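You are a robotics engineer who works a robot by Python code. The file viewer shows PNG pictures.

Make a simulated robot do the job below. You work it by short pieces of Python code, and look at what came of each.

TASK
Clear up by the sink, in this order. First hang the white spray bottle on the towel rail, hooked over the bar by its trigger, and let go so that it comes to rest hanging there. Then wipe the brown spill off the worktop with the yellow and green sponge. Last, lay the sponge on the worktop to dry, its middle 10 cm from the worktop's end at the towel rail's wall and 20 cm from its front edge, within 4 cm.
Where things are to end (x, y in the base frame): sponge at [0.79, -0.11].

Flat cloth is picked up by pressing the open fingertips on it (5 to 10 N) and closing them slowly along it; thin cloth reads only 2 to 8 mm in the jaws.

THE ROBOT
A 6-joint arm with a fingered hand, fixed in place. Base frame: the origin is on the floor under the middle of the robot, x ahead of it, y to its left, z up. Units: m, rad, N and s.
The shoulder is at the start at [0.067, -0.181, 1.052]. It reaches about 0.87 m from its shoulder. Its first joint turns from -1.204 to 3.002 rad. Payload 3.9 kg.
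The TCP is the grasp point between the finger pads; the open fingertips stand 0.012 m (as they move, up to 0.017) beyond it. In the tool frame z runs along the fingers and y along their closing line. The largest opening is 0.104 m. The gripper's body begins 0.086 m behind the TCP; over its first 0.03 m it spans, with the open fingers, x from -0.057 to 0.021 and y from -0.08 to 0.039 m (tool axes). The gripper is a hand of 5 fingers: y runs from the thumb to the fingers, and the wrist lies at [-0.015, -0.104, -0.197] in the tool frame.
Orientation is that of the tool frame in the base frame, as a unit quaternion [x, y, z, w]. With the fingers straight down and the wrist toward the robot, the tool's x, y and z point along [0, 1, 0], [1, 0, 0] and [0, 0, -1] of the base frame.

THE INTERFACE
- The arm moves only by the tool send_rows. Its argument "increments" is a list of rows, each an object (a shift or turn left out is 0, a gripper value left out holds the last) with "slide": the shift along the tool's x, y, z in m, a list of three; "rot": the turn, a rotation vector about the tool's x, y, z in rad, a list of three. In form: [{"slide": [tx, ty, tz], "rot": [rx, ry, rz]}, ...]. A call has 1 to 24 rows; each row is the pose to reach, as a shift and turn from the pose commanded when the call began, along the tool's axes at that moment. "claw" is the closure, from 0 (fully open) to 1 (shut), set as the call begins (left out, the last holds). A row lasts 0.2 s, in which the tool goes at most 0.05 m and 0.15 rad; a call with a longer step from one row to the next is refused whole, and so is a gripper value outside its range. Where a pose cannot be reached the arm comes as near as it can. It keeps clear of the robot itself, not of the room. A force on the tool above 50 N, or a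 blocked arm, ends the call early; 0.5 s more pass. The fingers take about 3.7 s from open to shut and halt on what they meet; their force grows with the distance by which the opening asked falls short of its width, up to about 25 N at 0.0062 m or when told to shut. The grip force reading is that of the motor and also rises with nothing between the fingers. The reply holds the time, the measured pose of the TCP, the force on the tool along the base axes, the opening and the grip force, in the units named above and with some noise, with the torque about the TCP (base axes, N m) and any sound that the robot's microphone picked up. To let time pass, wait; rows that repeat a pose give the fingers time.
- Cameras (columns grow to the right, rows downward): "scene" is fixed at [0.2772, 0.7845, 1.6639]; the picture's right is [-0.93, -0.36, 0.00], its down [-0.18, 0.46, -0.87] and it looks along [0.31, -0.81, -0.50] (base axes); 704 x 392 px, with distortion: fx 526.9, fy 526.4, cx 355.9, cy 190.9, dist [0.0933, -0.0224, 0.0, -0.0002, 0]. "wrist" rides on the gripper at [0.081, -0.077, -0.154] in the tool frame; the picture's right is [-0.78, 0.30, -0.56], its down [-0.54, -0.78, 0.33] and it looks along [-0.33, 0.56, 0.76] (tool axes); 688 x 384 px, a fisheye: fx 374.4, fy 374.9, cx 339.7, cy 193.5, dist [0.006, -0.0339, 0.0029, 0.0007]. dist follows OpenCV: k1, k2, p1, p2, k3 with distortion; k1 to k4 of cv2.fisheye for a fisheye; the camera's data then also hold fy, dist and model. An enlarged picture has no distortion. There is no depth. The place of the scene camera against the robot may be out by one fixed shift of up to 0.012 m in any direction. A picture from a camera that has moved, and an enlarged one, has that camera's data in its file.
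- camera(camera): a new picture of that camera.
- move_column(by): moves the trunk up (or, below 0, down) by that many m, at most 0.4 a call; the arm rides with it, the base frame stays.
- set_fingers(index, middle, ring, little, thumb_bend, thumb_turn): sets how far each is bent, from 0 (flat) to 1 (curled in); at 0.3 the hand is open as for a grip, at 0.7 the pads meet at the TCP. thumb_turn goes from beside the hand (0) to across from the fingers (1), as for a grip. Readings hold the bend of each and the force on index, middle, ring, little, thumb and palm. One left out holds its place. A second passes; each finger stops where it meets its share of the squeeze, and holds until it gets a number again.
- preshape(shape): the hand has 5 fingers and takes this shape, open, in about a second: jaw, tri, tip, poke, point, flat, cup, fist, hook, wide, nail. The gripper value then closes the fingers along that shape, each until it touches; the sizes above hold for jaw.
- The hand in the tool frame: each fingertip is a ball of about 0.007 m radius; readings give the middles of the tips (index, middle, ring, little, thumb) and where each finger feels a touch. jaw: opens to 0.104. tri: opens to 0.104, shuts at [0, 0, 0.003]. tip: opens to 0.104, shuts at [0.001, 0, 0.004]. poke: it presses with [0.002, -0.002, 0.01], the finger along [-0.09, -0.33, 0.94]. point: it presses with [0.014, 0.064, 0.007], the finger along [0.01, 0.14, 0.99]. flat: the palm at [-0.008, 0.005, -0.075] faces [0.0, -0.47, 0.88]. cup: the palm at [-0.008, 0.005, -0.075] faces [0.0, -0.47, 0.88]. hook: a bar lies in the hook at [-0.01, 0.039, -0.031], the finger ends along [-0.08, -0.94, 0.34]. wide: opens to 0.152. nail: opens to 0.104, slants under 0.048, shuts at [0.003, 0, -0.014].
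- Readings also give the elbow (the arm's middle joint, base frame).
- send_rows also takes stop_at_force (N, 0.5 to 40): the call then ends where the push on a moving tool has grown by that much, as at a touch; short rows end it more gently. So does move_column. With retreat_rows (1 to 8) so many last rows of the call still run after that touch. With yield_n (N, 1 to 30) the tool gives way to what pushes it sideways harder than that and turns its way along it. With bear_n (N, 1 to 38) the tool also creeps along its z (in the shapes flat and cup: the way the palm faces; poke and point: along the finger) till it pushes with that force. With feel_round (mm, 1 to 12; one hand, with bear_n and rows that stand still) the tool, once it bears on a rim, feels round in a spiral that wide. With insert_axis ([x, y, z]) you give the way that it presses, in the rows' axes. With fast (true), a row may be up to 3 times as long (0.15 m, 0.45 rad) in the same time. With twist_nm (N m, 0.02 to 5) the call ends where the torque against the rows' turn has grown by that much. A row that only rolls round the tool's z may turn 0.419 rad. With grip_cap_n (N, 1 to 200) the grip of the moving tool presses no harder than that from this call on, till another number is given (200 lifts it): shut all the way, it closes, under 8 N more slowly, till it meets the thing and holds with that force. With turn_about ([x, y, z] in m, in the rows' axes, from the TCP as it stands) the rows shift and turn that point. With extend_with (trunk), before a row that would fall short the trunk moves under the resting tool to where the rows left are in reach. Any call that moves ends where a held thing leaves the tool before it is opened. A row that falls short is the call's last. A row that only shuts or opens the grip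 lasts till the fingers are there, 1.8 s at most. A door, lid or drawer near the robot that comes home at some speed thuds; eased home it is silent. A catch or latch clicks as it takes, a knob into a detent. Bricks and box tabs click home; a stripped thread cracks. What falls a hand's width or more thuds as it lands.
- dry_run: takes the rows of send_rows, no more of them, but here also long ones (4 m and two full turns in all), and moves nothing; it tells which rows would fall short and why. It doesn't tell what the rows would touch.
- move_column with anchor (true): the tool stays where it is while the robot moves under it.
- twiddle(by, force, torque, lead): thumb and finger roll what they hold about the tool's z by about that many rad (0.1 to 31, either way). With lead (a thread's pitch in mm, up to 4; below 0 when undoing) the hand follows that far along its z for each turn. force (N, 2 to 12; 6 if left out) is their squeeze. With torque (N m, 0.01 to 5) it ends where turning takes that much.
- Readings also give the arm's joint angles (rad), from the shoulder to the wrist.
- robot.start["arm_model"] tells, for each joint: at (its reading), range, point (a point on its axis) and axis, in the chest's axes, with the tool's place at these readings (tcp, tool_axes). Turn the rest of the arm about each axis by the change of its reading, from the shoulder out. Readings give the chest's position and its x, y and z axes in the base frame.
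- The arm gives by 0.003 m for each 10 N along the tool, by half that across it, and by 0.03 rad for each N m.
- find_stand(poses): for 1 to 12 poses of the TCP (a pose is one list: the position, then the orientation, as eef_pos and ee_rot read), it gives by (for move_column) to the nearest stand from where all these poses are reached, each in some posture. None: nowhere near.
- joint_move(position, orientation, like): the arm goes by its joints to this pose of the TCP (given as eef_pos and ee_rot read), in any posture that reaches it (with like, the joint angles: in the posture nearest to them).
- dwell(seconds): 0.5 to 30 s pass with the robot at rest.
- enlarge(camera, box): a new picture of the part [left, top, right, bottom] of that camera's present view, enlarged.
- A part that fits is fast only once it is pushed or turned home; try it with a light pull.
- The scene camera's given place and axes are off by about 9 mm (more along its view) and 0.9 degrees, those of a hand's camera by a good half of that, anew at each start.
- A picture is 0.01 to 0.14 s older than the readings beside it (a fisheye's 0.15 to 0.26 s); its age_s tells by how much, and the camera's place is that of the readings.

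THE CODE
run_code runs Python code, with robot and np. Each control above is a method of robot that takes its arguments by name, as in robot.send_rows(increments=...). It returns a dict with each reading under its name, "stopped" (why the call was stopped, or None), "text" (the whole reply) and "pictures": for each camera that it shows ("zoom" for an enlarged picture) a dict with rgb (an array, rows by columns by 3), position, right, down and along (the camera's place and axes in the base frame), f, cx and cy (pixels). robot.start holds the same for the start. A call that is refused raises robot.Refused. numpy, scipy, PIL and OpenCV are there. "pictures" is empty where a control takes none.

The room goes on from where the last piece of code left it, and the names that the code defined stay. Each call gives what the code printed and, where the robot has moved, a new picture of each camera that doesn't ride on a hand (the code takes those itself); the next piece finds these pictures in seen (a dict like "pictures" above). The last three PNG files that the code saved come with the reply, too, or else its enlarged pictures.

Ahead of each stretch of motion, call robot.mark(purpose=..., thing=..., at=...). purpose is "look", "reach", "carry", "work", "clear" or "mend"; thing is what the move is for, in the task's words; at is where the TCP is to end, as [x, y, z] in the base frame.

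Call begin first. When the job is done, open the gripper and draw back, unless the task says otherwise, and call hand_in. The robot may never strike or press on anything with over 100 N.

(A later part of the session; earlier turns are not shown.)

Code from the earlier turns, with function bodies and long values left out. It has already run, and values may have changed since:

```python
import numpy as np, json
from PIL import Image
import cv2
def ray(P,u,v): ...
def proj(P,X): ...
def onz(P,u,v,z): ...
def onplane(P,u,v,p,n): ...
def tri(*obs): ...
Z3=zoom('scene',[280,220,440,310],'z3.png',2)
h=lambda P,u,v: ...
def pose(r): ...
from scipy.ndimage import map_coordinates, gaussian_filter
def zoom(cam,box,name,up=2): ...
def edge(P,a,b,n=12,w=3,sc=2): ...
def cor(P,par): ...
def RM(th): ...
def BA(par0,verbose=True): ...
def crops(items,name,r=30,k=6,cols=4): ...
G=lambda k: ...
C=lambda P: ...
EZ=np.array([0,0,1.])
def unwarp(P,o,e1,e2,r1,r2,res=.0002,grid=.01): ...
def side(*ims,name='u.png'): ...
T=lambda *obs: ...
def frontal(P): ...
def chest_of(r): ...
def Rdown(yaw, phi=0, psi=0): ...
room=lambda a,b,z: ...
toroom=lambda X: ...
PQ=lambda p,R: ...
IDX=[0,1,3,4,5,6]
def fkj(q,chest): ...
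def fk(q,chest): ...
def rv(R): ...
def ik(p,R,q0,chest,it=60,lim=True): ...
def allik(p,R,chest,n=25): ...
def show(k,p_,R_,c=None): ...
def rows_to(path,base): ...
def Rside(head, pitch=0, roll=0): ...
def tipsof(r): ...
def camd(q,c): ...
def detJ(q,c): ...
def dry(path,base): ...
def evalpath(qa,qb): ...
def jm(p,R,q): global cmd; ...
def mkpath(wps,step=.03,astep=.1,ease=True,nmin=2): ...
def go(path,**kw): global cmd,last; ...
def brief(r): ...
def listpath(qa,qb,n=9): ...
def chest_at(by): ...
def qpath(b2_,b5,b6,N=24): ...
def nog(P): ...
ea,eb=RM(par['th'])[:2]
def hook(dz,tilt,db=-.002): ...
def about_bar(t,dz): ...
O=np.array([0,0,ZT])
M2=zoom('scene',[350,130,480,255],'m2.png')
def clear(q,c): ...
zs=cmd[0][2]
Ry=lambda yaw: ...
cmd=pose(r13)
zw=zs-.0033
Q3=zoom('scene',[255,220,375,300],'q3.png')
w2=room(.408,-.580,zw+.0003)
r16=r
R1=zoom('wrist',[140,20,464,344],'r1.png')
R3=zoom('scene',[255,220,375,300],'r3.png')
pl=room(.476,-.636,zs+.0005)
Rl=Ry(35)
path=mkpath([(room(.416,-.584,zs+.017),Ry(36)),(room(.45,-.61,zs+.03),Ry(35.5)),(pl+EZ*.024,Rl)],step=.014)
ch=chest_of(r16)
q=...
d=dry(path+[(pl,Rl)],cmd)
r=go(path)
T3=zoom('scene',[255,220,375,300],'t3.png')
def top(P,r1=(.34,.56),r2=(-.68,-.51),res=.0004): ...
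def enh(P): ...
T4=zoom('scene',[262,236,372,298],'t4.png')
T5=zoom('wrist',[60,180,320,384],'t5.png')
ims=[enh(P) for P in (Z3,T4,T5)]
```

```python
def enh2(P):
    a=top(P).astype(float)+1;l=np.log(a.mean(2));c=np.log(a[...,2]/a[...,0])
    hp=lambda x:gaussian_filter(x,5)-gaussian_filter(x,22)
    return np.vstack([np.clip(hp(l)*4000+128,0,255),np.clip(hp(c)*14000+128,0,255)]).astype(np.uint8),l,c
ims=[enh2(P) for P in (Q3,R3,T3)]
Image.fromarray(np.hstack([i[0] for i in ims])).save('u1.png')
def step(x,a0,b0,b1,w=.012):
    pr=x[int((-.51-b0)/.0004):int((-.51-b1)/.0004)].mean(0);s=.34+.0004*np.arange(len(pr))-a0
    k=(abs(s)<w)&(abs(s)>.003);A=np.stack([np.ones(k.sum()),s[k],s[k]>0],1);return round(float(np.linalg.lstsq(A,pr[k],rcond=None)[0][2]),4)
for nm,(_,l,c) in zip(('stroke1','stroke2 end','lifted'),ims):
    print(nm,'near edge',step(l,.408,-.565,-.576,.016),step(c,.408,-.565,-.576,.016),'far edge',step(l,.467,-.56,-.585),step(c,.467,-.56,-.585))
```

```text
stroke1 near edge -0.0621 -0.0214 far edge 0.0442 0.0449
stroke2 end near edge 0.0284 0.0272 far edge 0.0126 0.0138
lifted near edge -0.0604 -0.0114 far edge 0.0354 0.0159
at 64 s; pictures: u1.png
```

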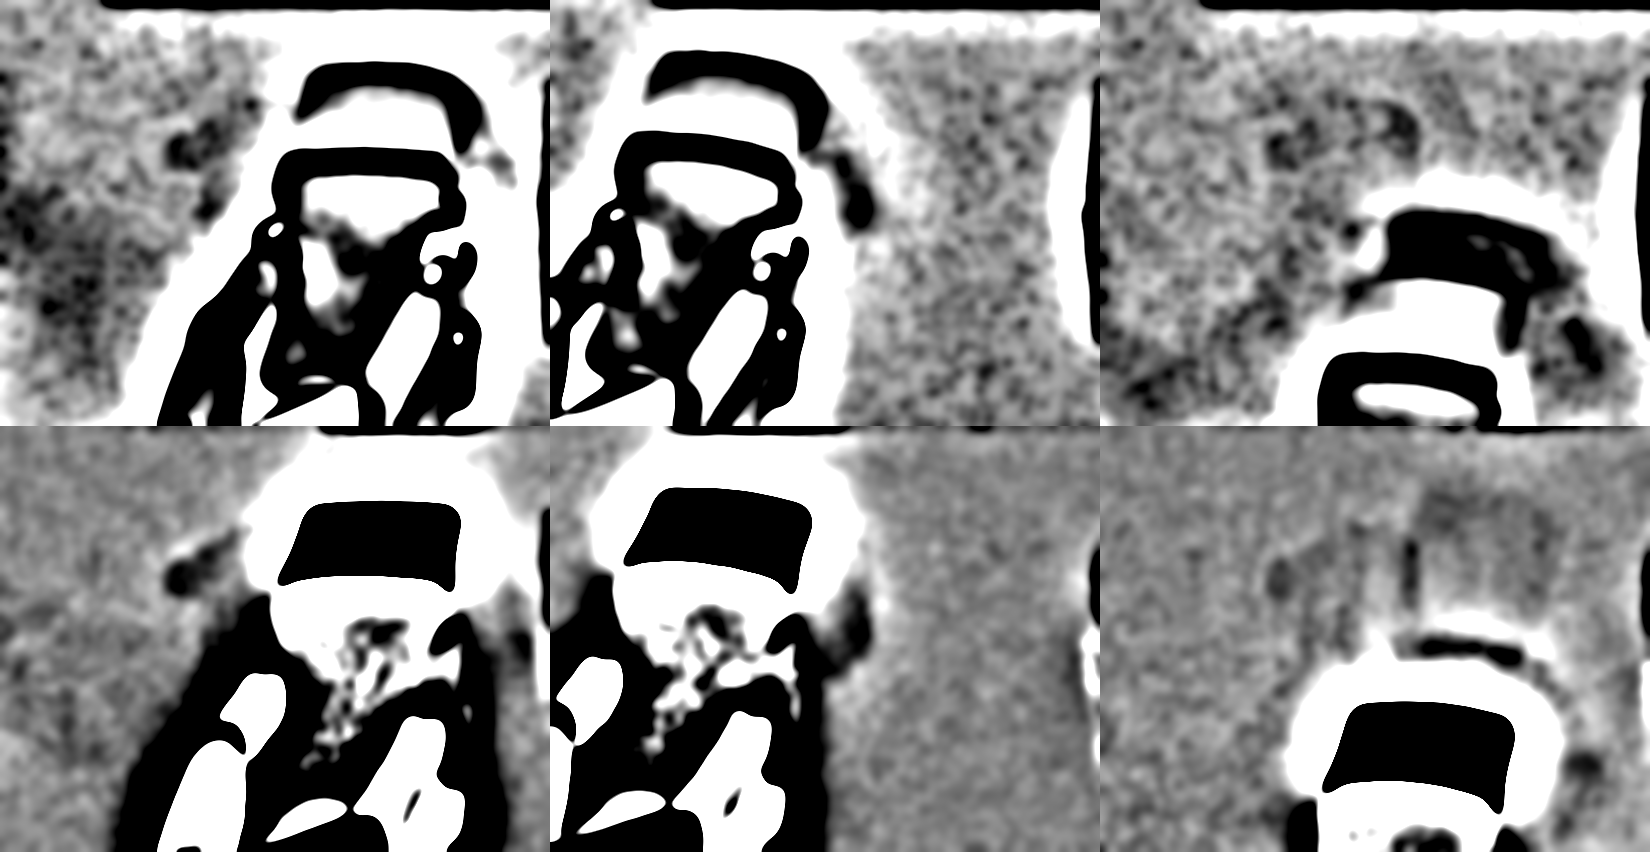

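```python
def avg(n=4):
    Ps=[zoom('scene',[262,236,372,298],None) for _ in range(n)]
    return np.mean([top(P).astype(float)+1 for P in Ps],0)
a0=avg();r=robot.dwell(seconds=3);print(r['time'],r['gripper_force']);a1=avg()
mask=(top(Z3)[...,2].astype(float)<.8*top(Z3)[...,0]);mask[:,:150]=0;mask[190:]=0
ring=(cv2.dilate(mask.astype(np.uint8),np.ones((61,61)))>0)&~(cv2.dilate(mask.astype(np.uint8),np.ones((21,21)))>0);ring[170:]=0
for a in (a0,a1):
    l=np.log(a.mean(2));c=np.log(a[...,2]/a[...,0]);print(l[mask].mean()-l[ring].mean(),c[mask].mean()-c[ring].mean())
dl=np.log(a1.mean(2)/a0.mean(2));dc=np.log(a1[...,2]/a1[...,0])-np.log(a0[...,2]/a0[...,0])
Image.fromarray(np.hstack([np.clip(gaussian_filter(dl-np.median(dl),4)*10000+128,0,255),np.clip(gaussian_filter(dc-np.median(dc),4)*20000+128,0,255)]).astype(np.uint8)).save('u1.png')
```

```text
66.8 4.9
-0.08004758705348713 -0.008617875963744196
-0.07242975465498258 -0.007055293129202417
at 67 s; pictures: scene, u1.png
```

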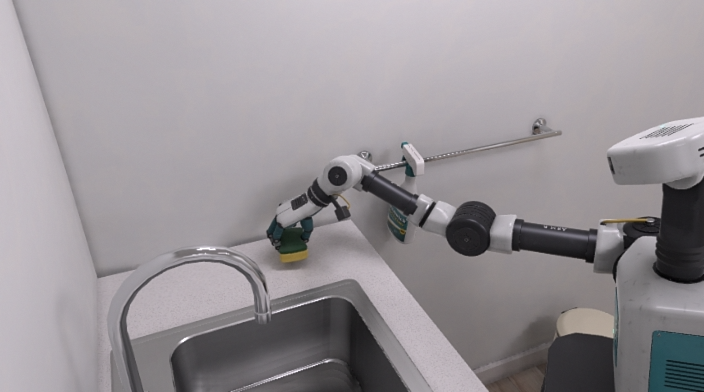

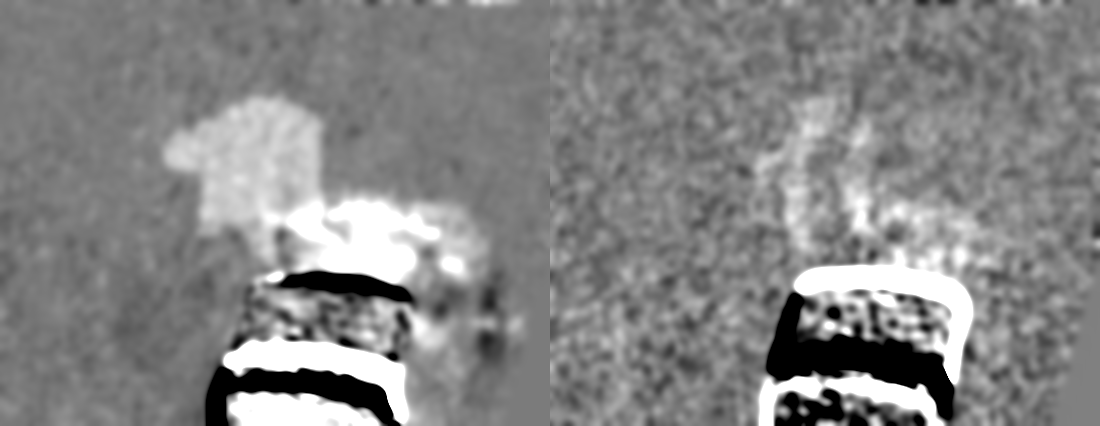

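```python
off=cmd[0]-pose(r)[0];print(off)
pl=room(.476,-.637,.9288)+off
robot.mark(purpose='carry',thing='yellow and green sponge',at=[float(v) for v in pl-off])
r=go(mkpath([(pl,Rl)],step=.006),stop_at_force=4);brief(r)
up=room(.445,-.59,1.02)
robot.mark(purpose='clear',thing='yellow and green sponge',at=[float(v) for v in up])
r=go([cmd],claw=.05);brief(r);r18=r
U1=zoom('wrist',[140,60,464,384],'u1.png')
U3=zoom('scene',[245,210,365,290],'u3.png')
```

```text
[-0.0017  0.0006  0.0028]
time: 68.1
eef_pos: [0.7859, -0.1105, 0.9287]
ee_rot: [0.452, 0.885, -0.013, 0.109]
contact_force: [0.1, -0.2, 0.9]
moment: [0.03, 0.01, 0.0]
finger_gap: 0.0316
gripper_force: 4.6
bend: [0.55, 0.55, 1.0, 1.0, 0.6, 1.0]
finger forces: [0.0, 0.1, 0.0, 0.0, 0.0, 0.1]
fingertips: [[0.0087, 0.026, 0.004], [-0.0096, 0.0259, 0.0053], [-0.0249, -0.005, -0.0634], [-0.037, -0.0057, -0.0686], [-0.0007, -0.0216, 0.0032]]
joint angles: [1.459, 0.061, 0.0, 0.651, -2.813, 1.248, 2.402]
joints allow a turn about the tool's z of: [0.0, -0.175]
room [ 0.4751 -0.6357  0.9287] F room [-0.1 -0.2  0.9] stopped None
time: 69.3
eef_pos: [0.7859, -0.1105, 0.929]
ee_rot: [0.452, 0.885, -0.013, 0.109]
contact_force: [-0.5, 0.2, 1.0]
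mean force: [-0.01, -0.01, -0.08]
moment: [-0.01, -0.01, 0.02]
finger_gap: 0.097
gripper_force: 0.0
bend: [0.32, 0.32, 0.95, 0.97, 0.33, 0.97]
finger forces: [0.1, 0.0, 0.0, 0.0, 0.1, 0.0]
fingertips: [[0.0088, 0.0552, 0.0036], [-0.0091, 0.057, 0.0036], [-0.0242, -0.0058, -0.0557], [-0.0378, -0.0082, -0.0621], [0.0002, -0.0576, 0.0025]]
joint angles: [1.459, 0.061, 0.0, 0.649, -2.813, 1.248, 2.402]
joints allow a turn about the tool's z of: [0.0, -0.175]
room [ 0.4751 -0.6357  0.929 ] F room [-0.2  0.5  1. ] stopped None
at 69 s; pictures: scene, u1.png, u3.png
```

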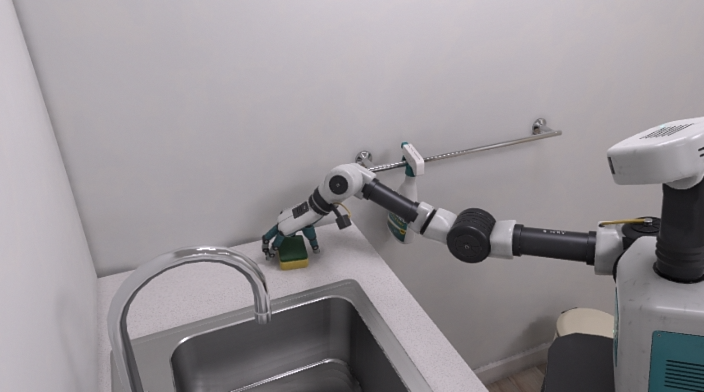

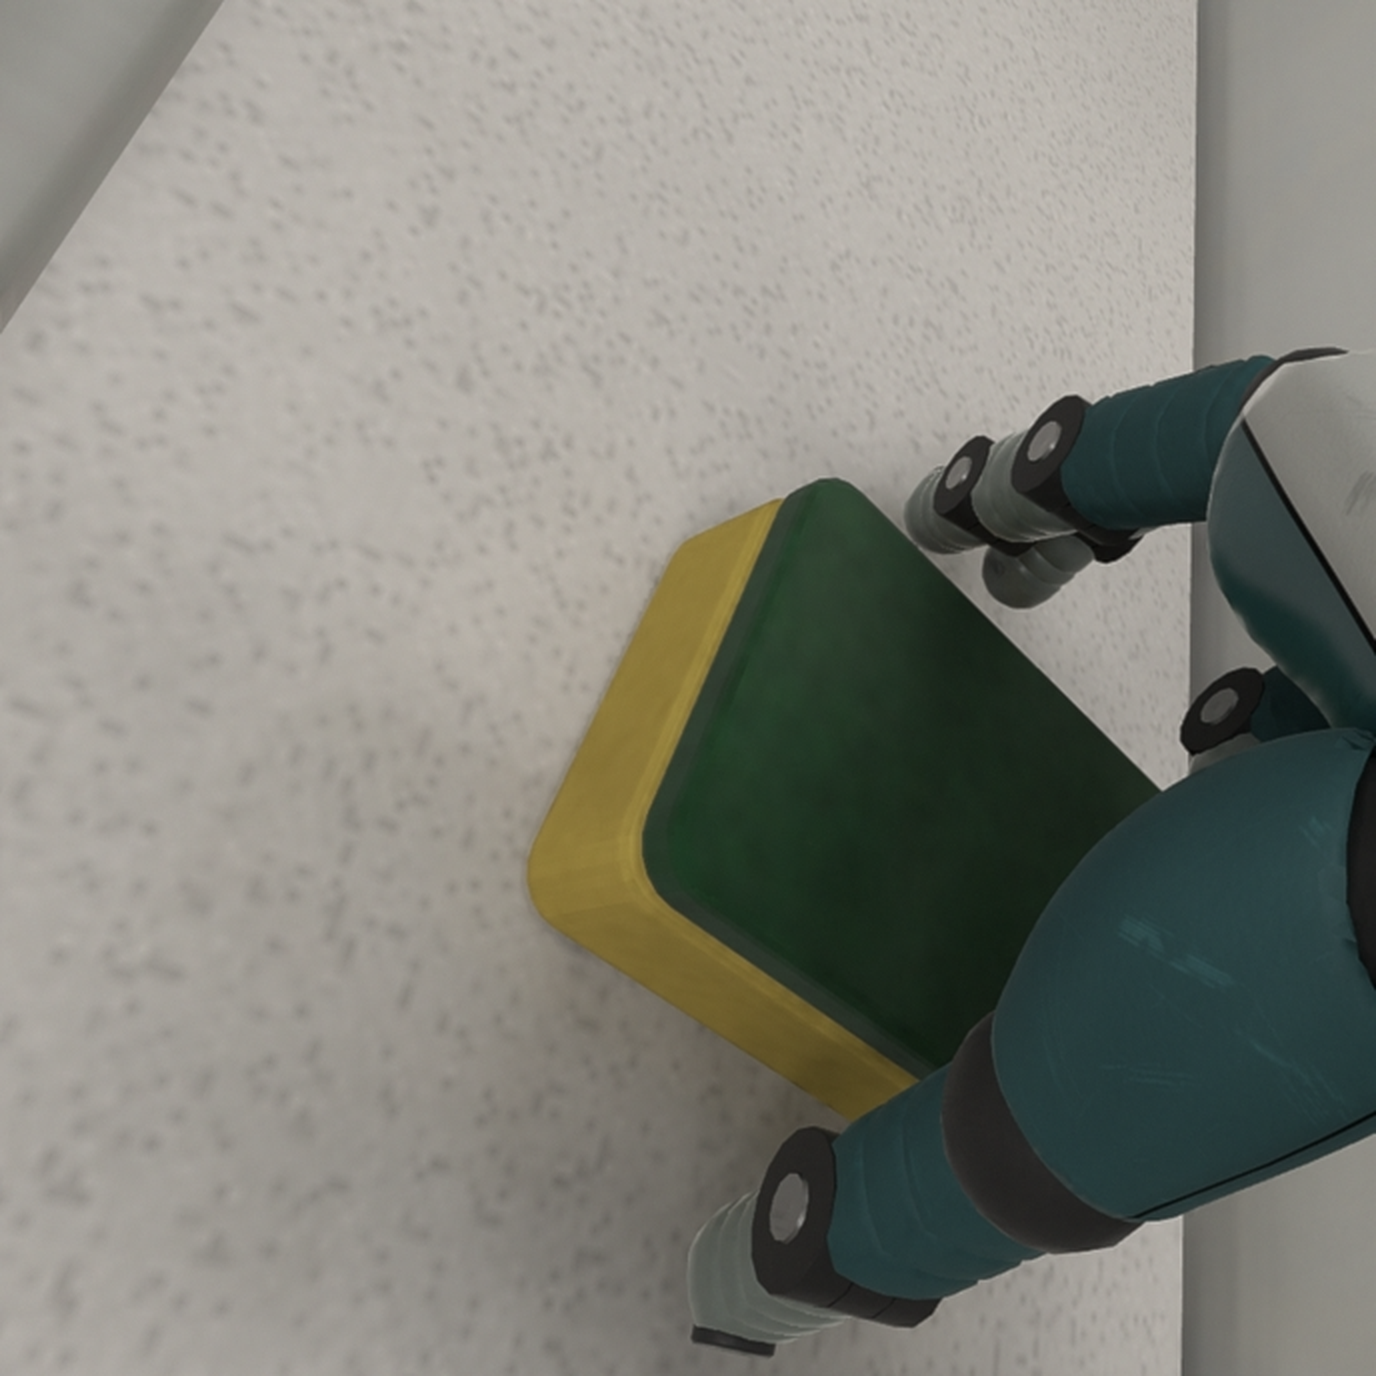

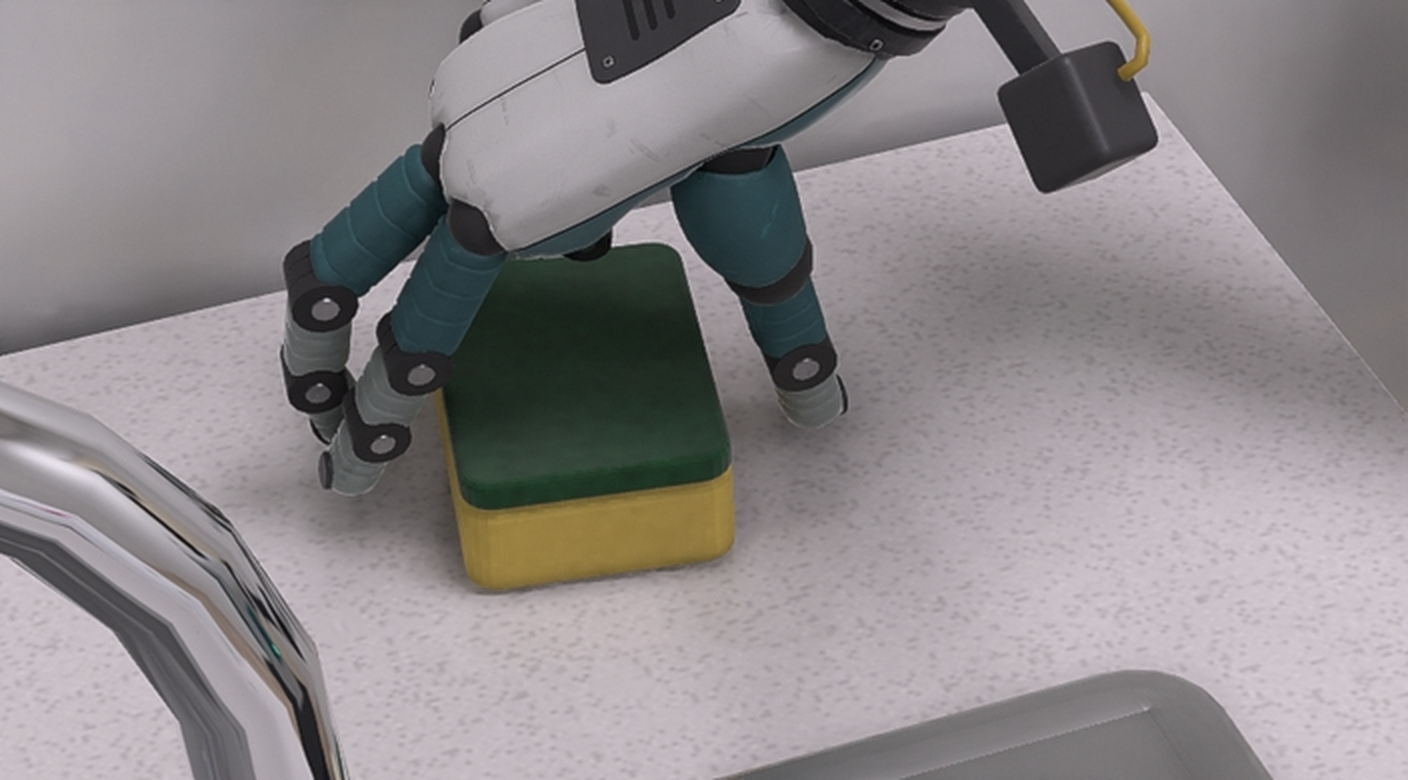

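```python
up=room(.42,-.53,1.055)
path=mkpath([(room(.469,-.624,.978),Ry(36)),(room(.447,-.58,1.025),Rdown(38,10,8)),(up,Rdown(40,9,11))],step=.02)
ch=chest_of(r18);q=np.array(r18['joint angles']);worst=1
for p_,R_ in path:
    q,e=ik(p_,R_,q,ch);c=clear(q,ch);worst=min(worst,*c.values());print(toroom(p_).round(3),q[IDX].round(2),round(e,3),c)
d=dry(path,cmd);assert d.startswith('every') and worst>.028,d
robot.mark(purpose='clear',thing='yellow and green sponge',at=[float(v) for v in up])
r=go(path,claw=0);brief(r)
V1=zoom('scene',[245,215,365,290],'v1.png')
V2=zoom('scene',[350,130,480,255],'v2.png')
im=unwarp(V1,O+[0,0,.031],ea,eb,(.40,.56),(-.74,-.54),res=.0003,grid=.02);im.save('v3.png')
a=top(V1,(.38,.58),(-.76,-.54)).astype(float)
print('bottle picture change since hanging',np.abs(V2['rgb'][30:150,290:390].astype(float)-M2['rgb'][30:150,290:390]).mean())
```

```text
[ 0.474 -0.634  0.942] [ 1.47  0.07  0.66 -2.8   1.27  2.4 ] 0.0 {'head': 0.085, 'body': 0.129, 'rail': 0.036, 'wall': 0.066, 'top': 0.099}
[ 0.473 -0.631  0.957] [ 1.49  0.07  0.68 -2.8   1.31  2.41] 0.0 {'head': 0.085, 'body': 0.133, 'rail': 0.043, 'wall': 0.067, 'top': 0.106}
[ 0.47  -0.625  0.975] [ 1.5   0.07  0.72 -2.8   1.36  2.42] 0.0 {'head': 0.087, 'body': 0.138, 'rail': 0.054, 'wall': 0.072, 'top': 0.114}
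[ 0.464 -0.615  0.993] [ 1.48  0.07  0.81 -2.78  1.42  2.44] 0.0 {'head': 0.085, 'body': 0.14, 'rail': 0.064, 'wall': 0.078, 'top': 0.117}
[ 0.457 -0.6    1.01 ] [ 1.45  0.07  0.93 -2.76  1.5   2.47] 0.0 {'head': 0.085, 'body': 0.14, 'rail': 0.076, 'wall': 0.089, 'top': 0.118}
[ 0.448 -0.582  1.024] [ 1.42  0.07  1.05 -2.73  1.57  2.5 ] 0.0 {'head': 0.086, 'body': 0.142, 'rail': 0.089, 'wall': 0.102, 'top': 0.118}
[ 0.439 -0.565  1.035] [ 1.39  0.07  1.15 -2.71  1.63  2.53] 0.0 {'head': 0.088, 'body': 0.143, 'rail': 0.102, 'wall': 0.115, 'top': 0.115}
[ 0.431 -0.55   1.044] [ 1.37  0.08  1.24 -2.69  1.68  2.56] 0.0 {'head': 0.09, 'body': 0.145, 'rail': 0.113, 'wall': 0.126, 'top': 0.113}
[ 0.424 -0.538  1.051] [ 1.36  0.08  1.3  -2.67  1.72  2.58] 0.0 {'head': 0.093, 'body': 0.147, 'rail': 0.123, 'wall': 0.135, 'top': 0.112}
[ 0.42  -0.53   1.055] [ 1.35  0.08  1.34 -2.65  1.74  2.6 ] 0.0 {'head': 0.094, 'body': 0.148, 'rail': 0.13, 'wall': 0.141, 'top': 0.111}
time: 72.5
eef_pos: [0.6731, -0.0748, 1.0527]
ee_rot: [0.412, 0.903, 0.053, 0.108]
contact_force: [0.2, -0.9, 0.4]
moment: [0.02, -0.01, -0.03]
finger_gap: 0.0957
gripper_force: 0.1
bend: [0.31, 0.31, 0.95, 0.96, 0.35, 0.97]
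finger forces: [0.1, 0.0, 0.0, 0.1, 0.1, 0.1]
fingertips: [[0.0093, 0.0572, 0.0024], [-0.0088, 0.0579, 0.0035], [-0.0242, -0.0058, -0.0557], [-0.0378, -0.0082, -0.0621], [0.0008, -0.0586, 0.0009]]
joint angles: [1.351, 0.066, 0.0, 1.337, -2.669, 1.742, 2.597]
joints allow a turn about the tool's z of: [0.175, -1.047]
room [ 0.421  -0.5305  1.0527] F room [-0.5 -0.8  0.4] stopped None
bottle picture change since hanging 56.126777777777775
at 73 s; pictures: scene, v1.png, v2.png, v3.png
```

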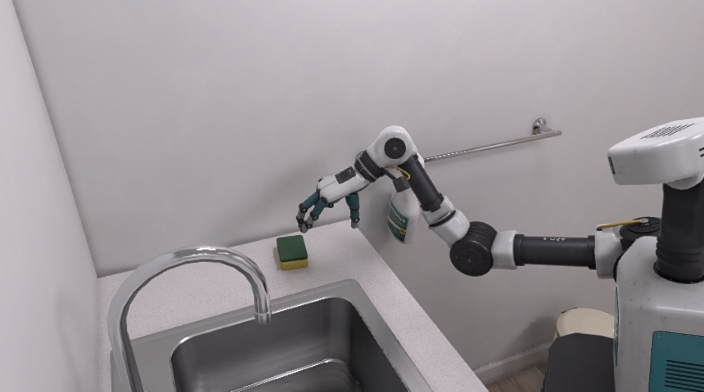

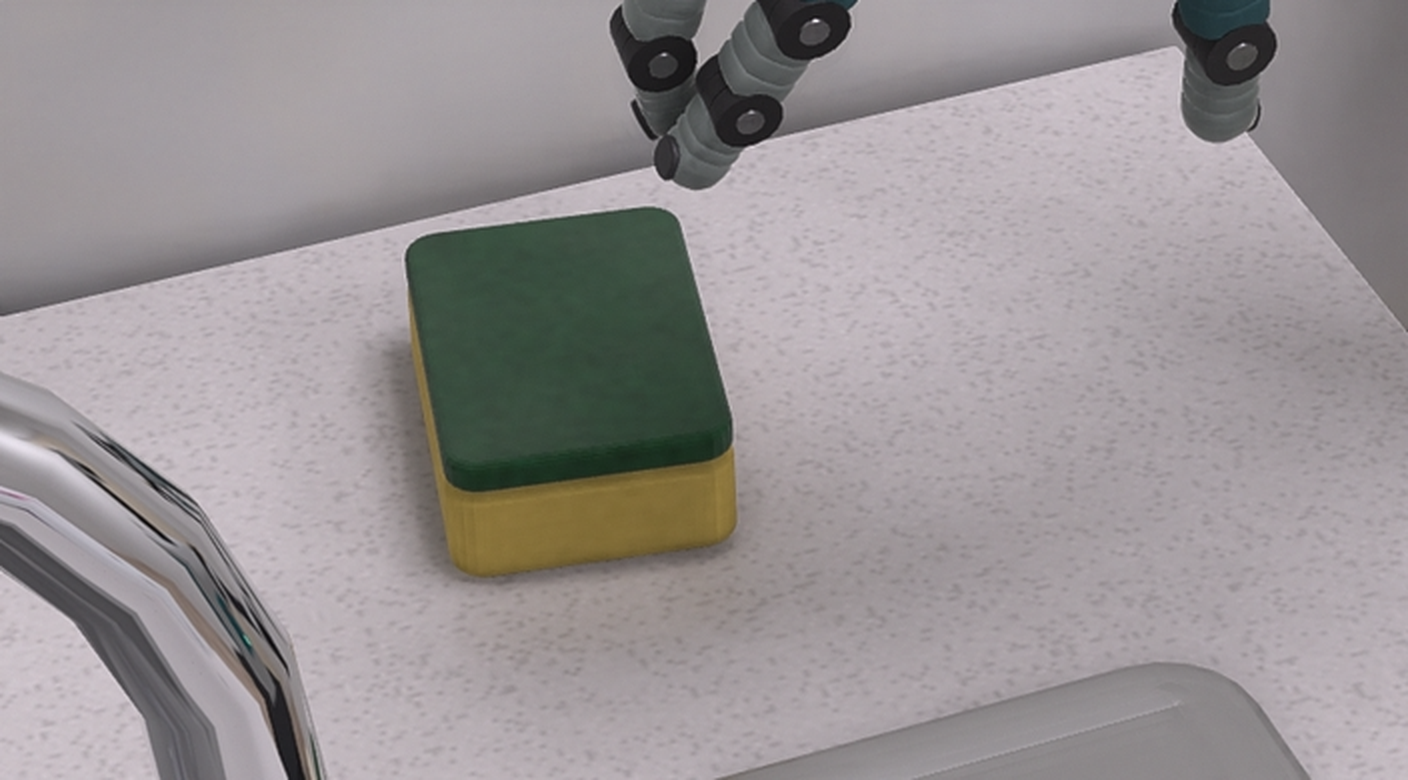

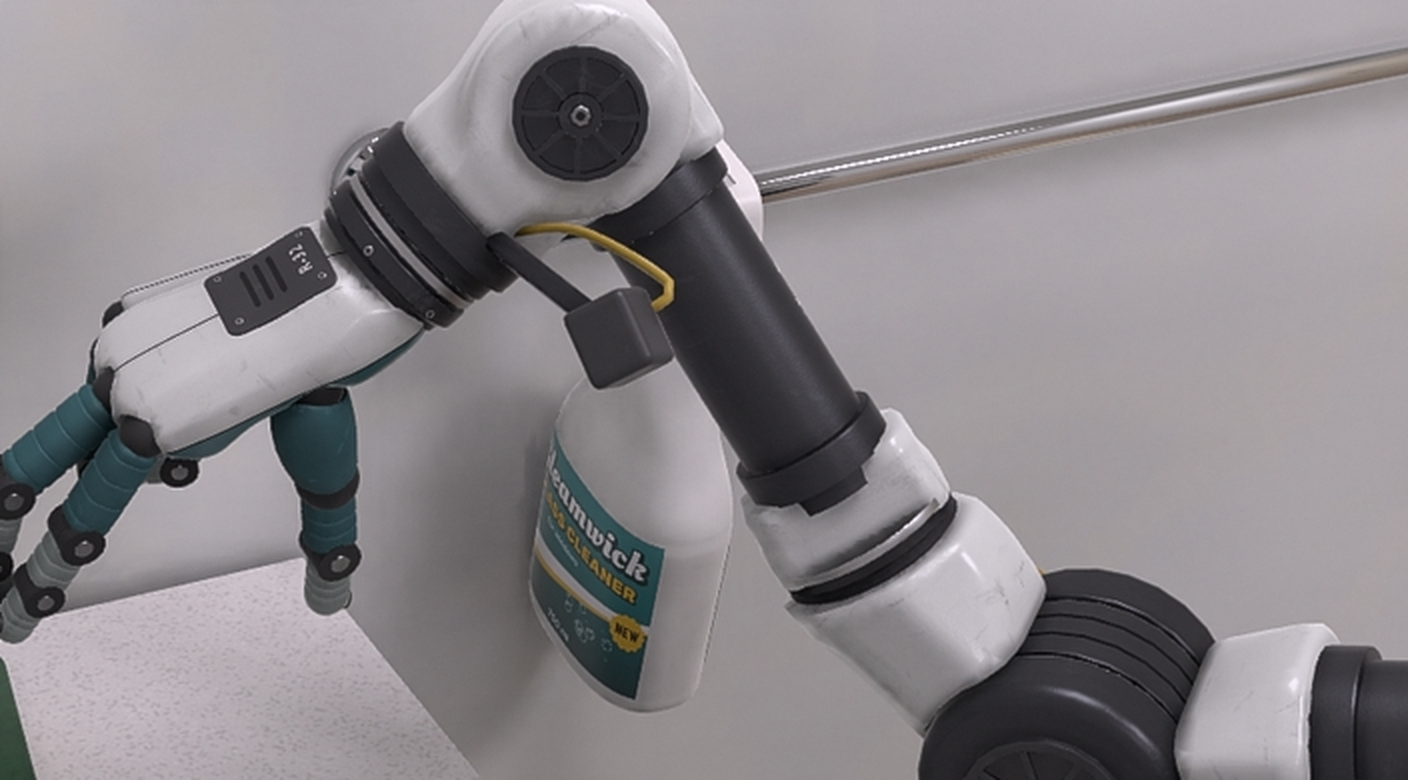

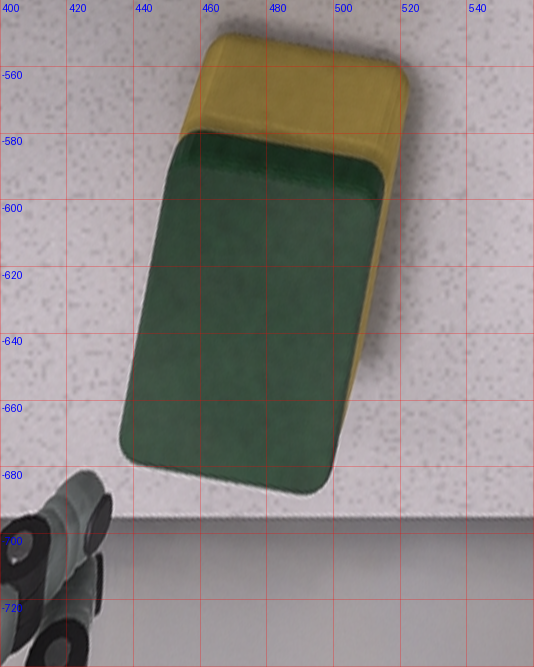

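Request:
hand_in()

```text
Handed in.
```

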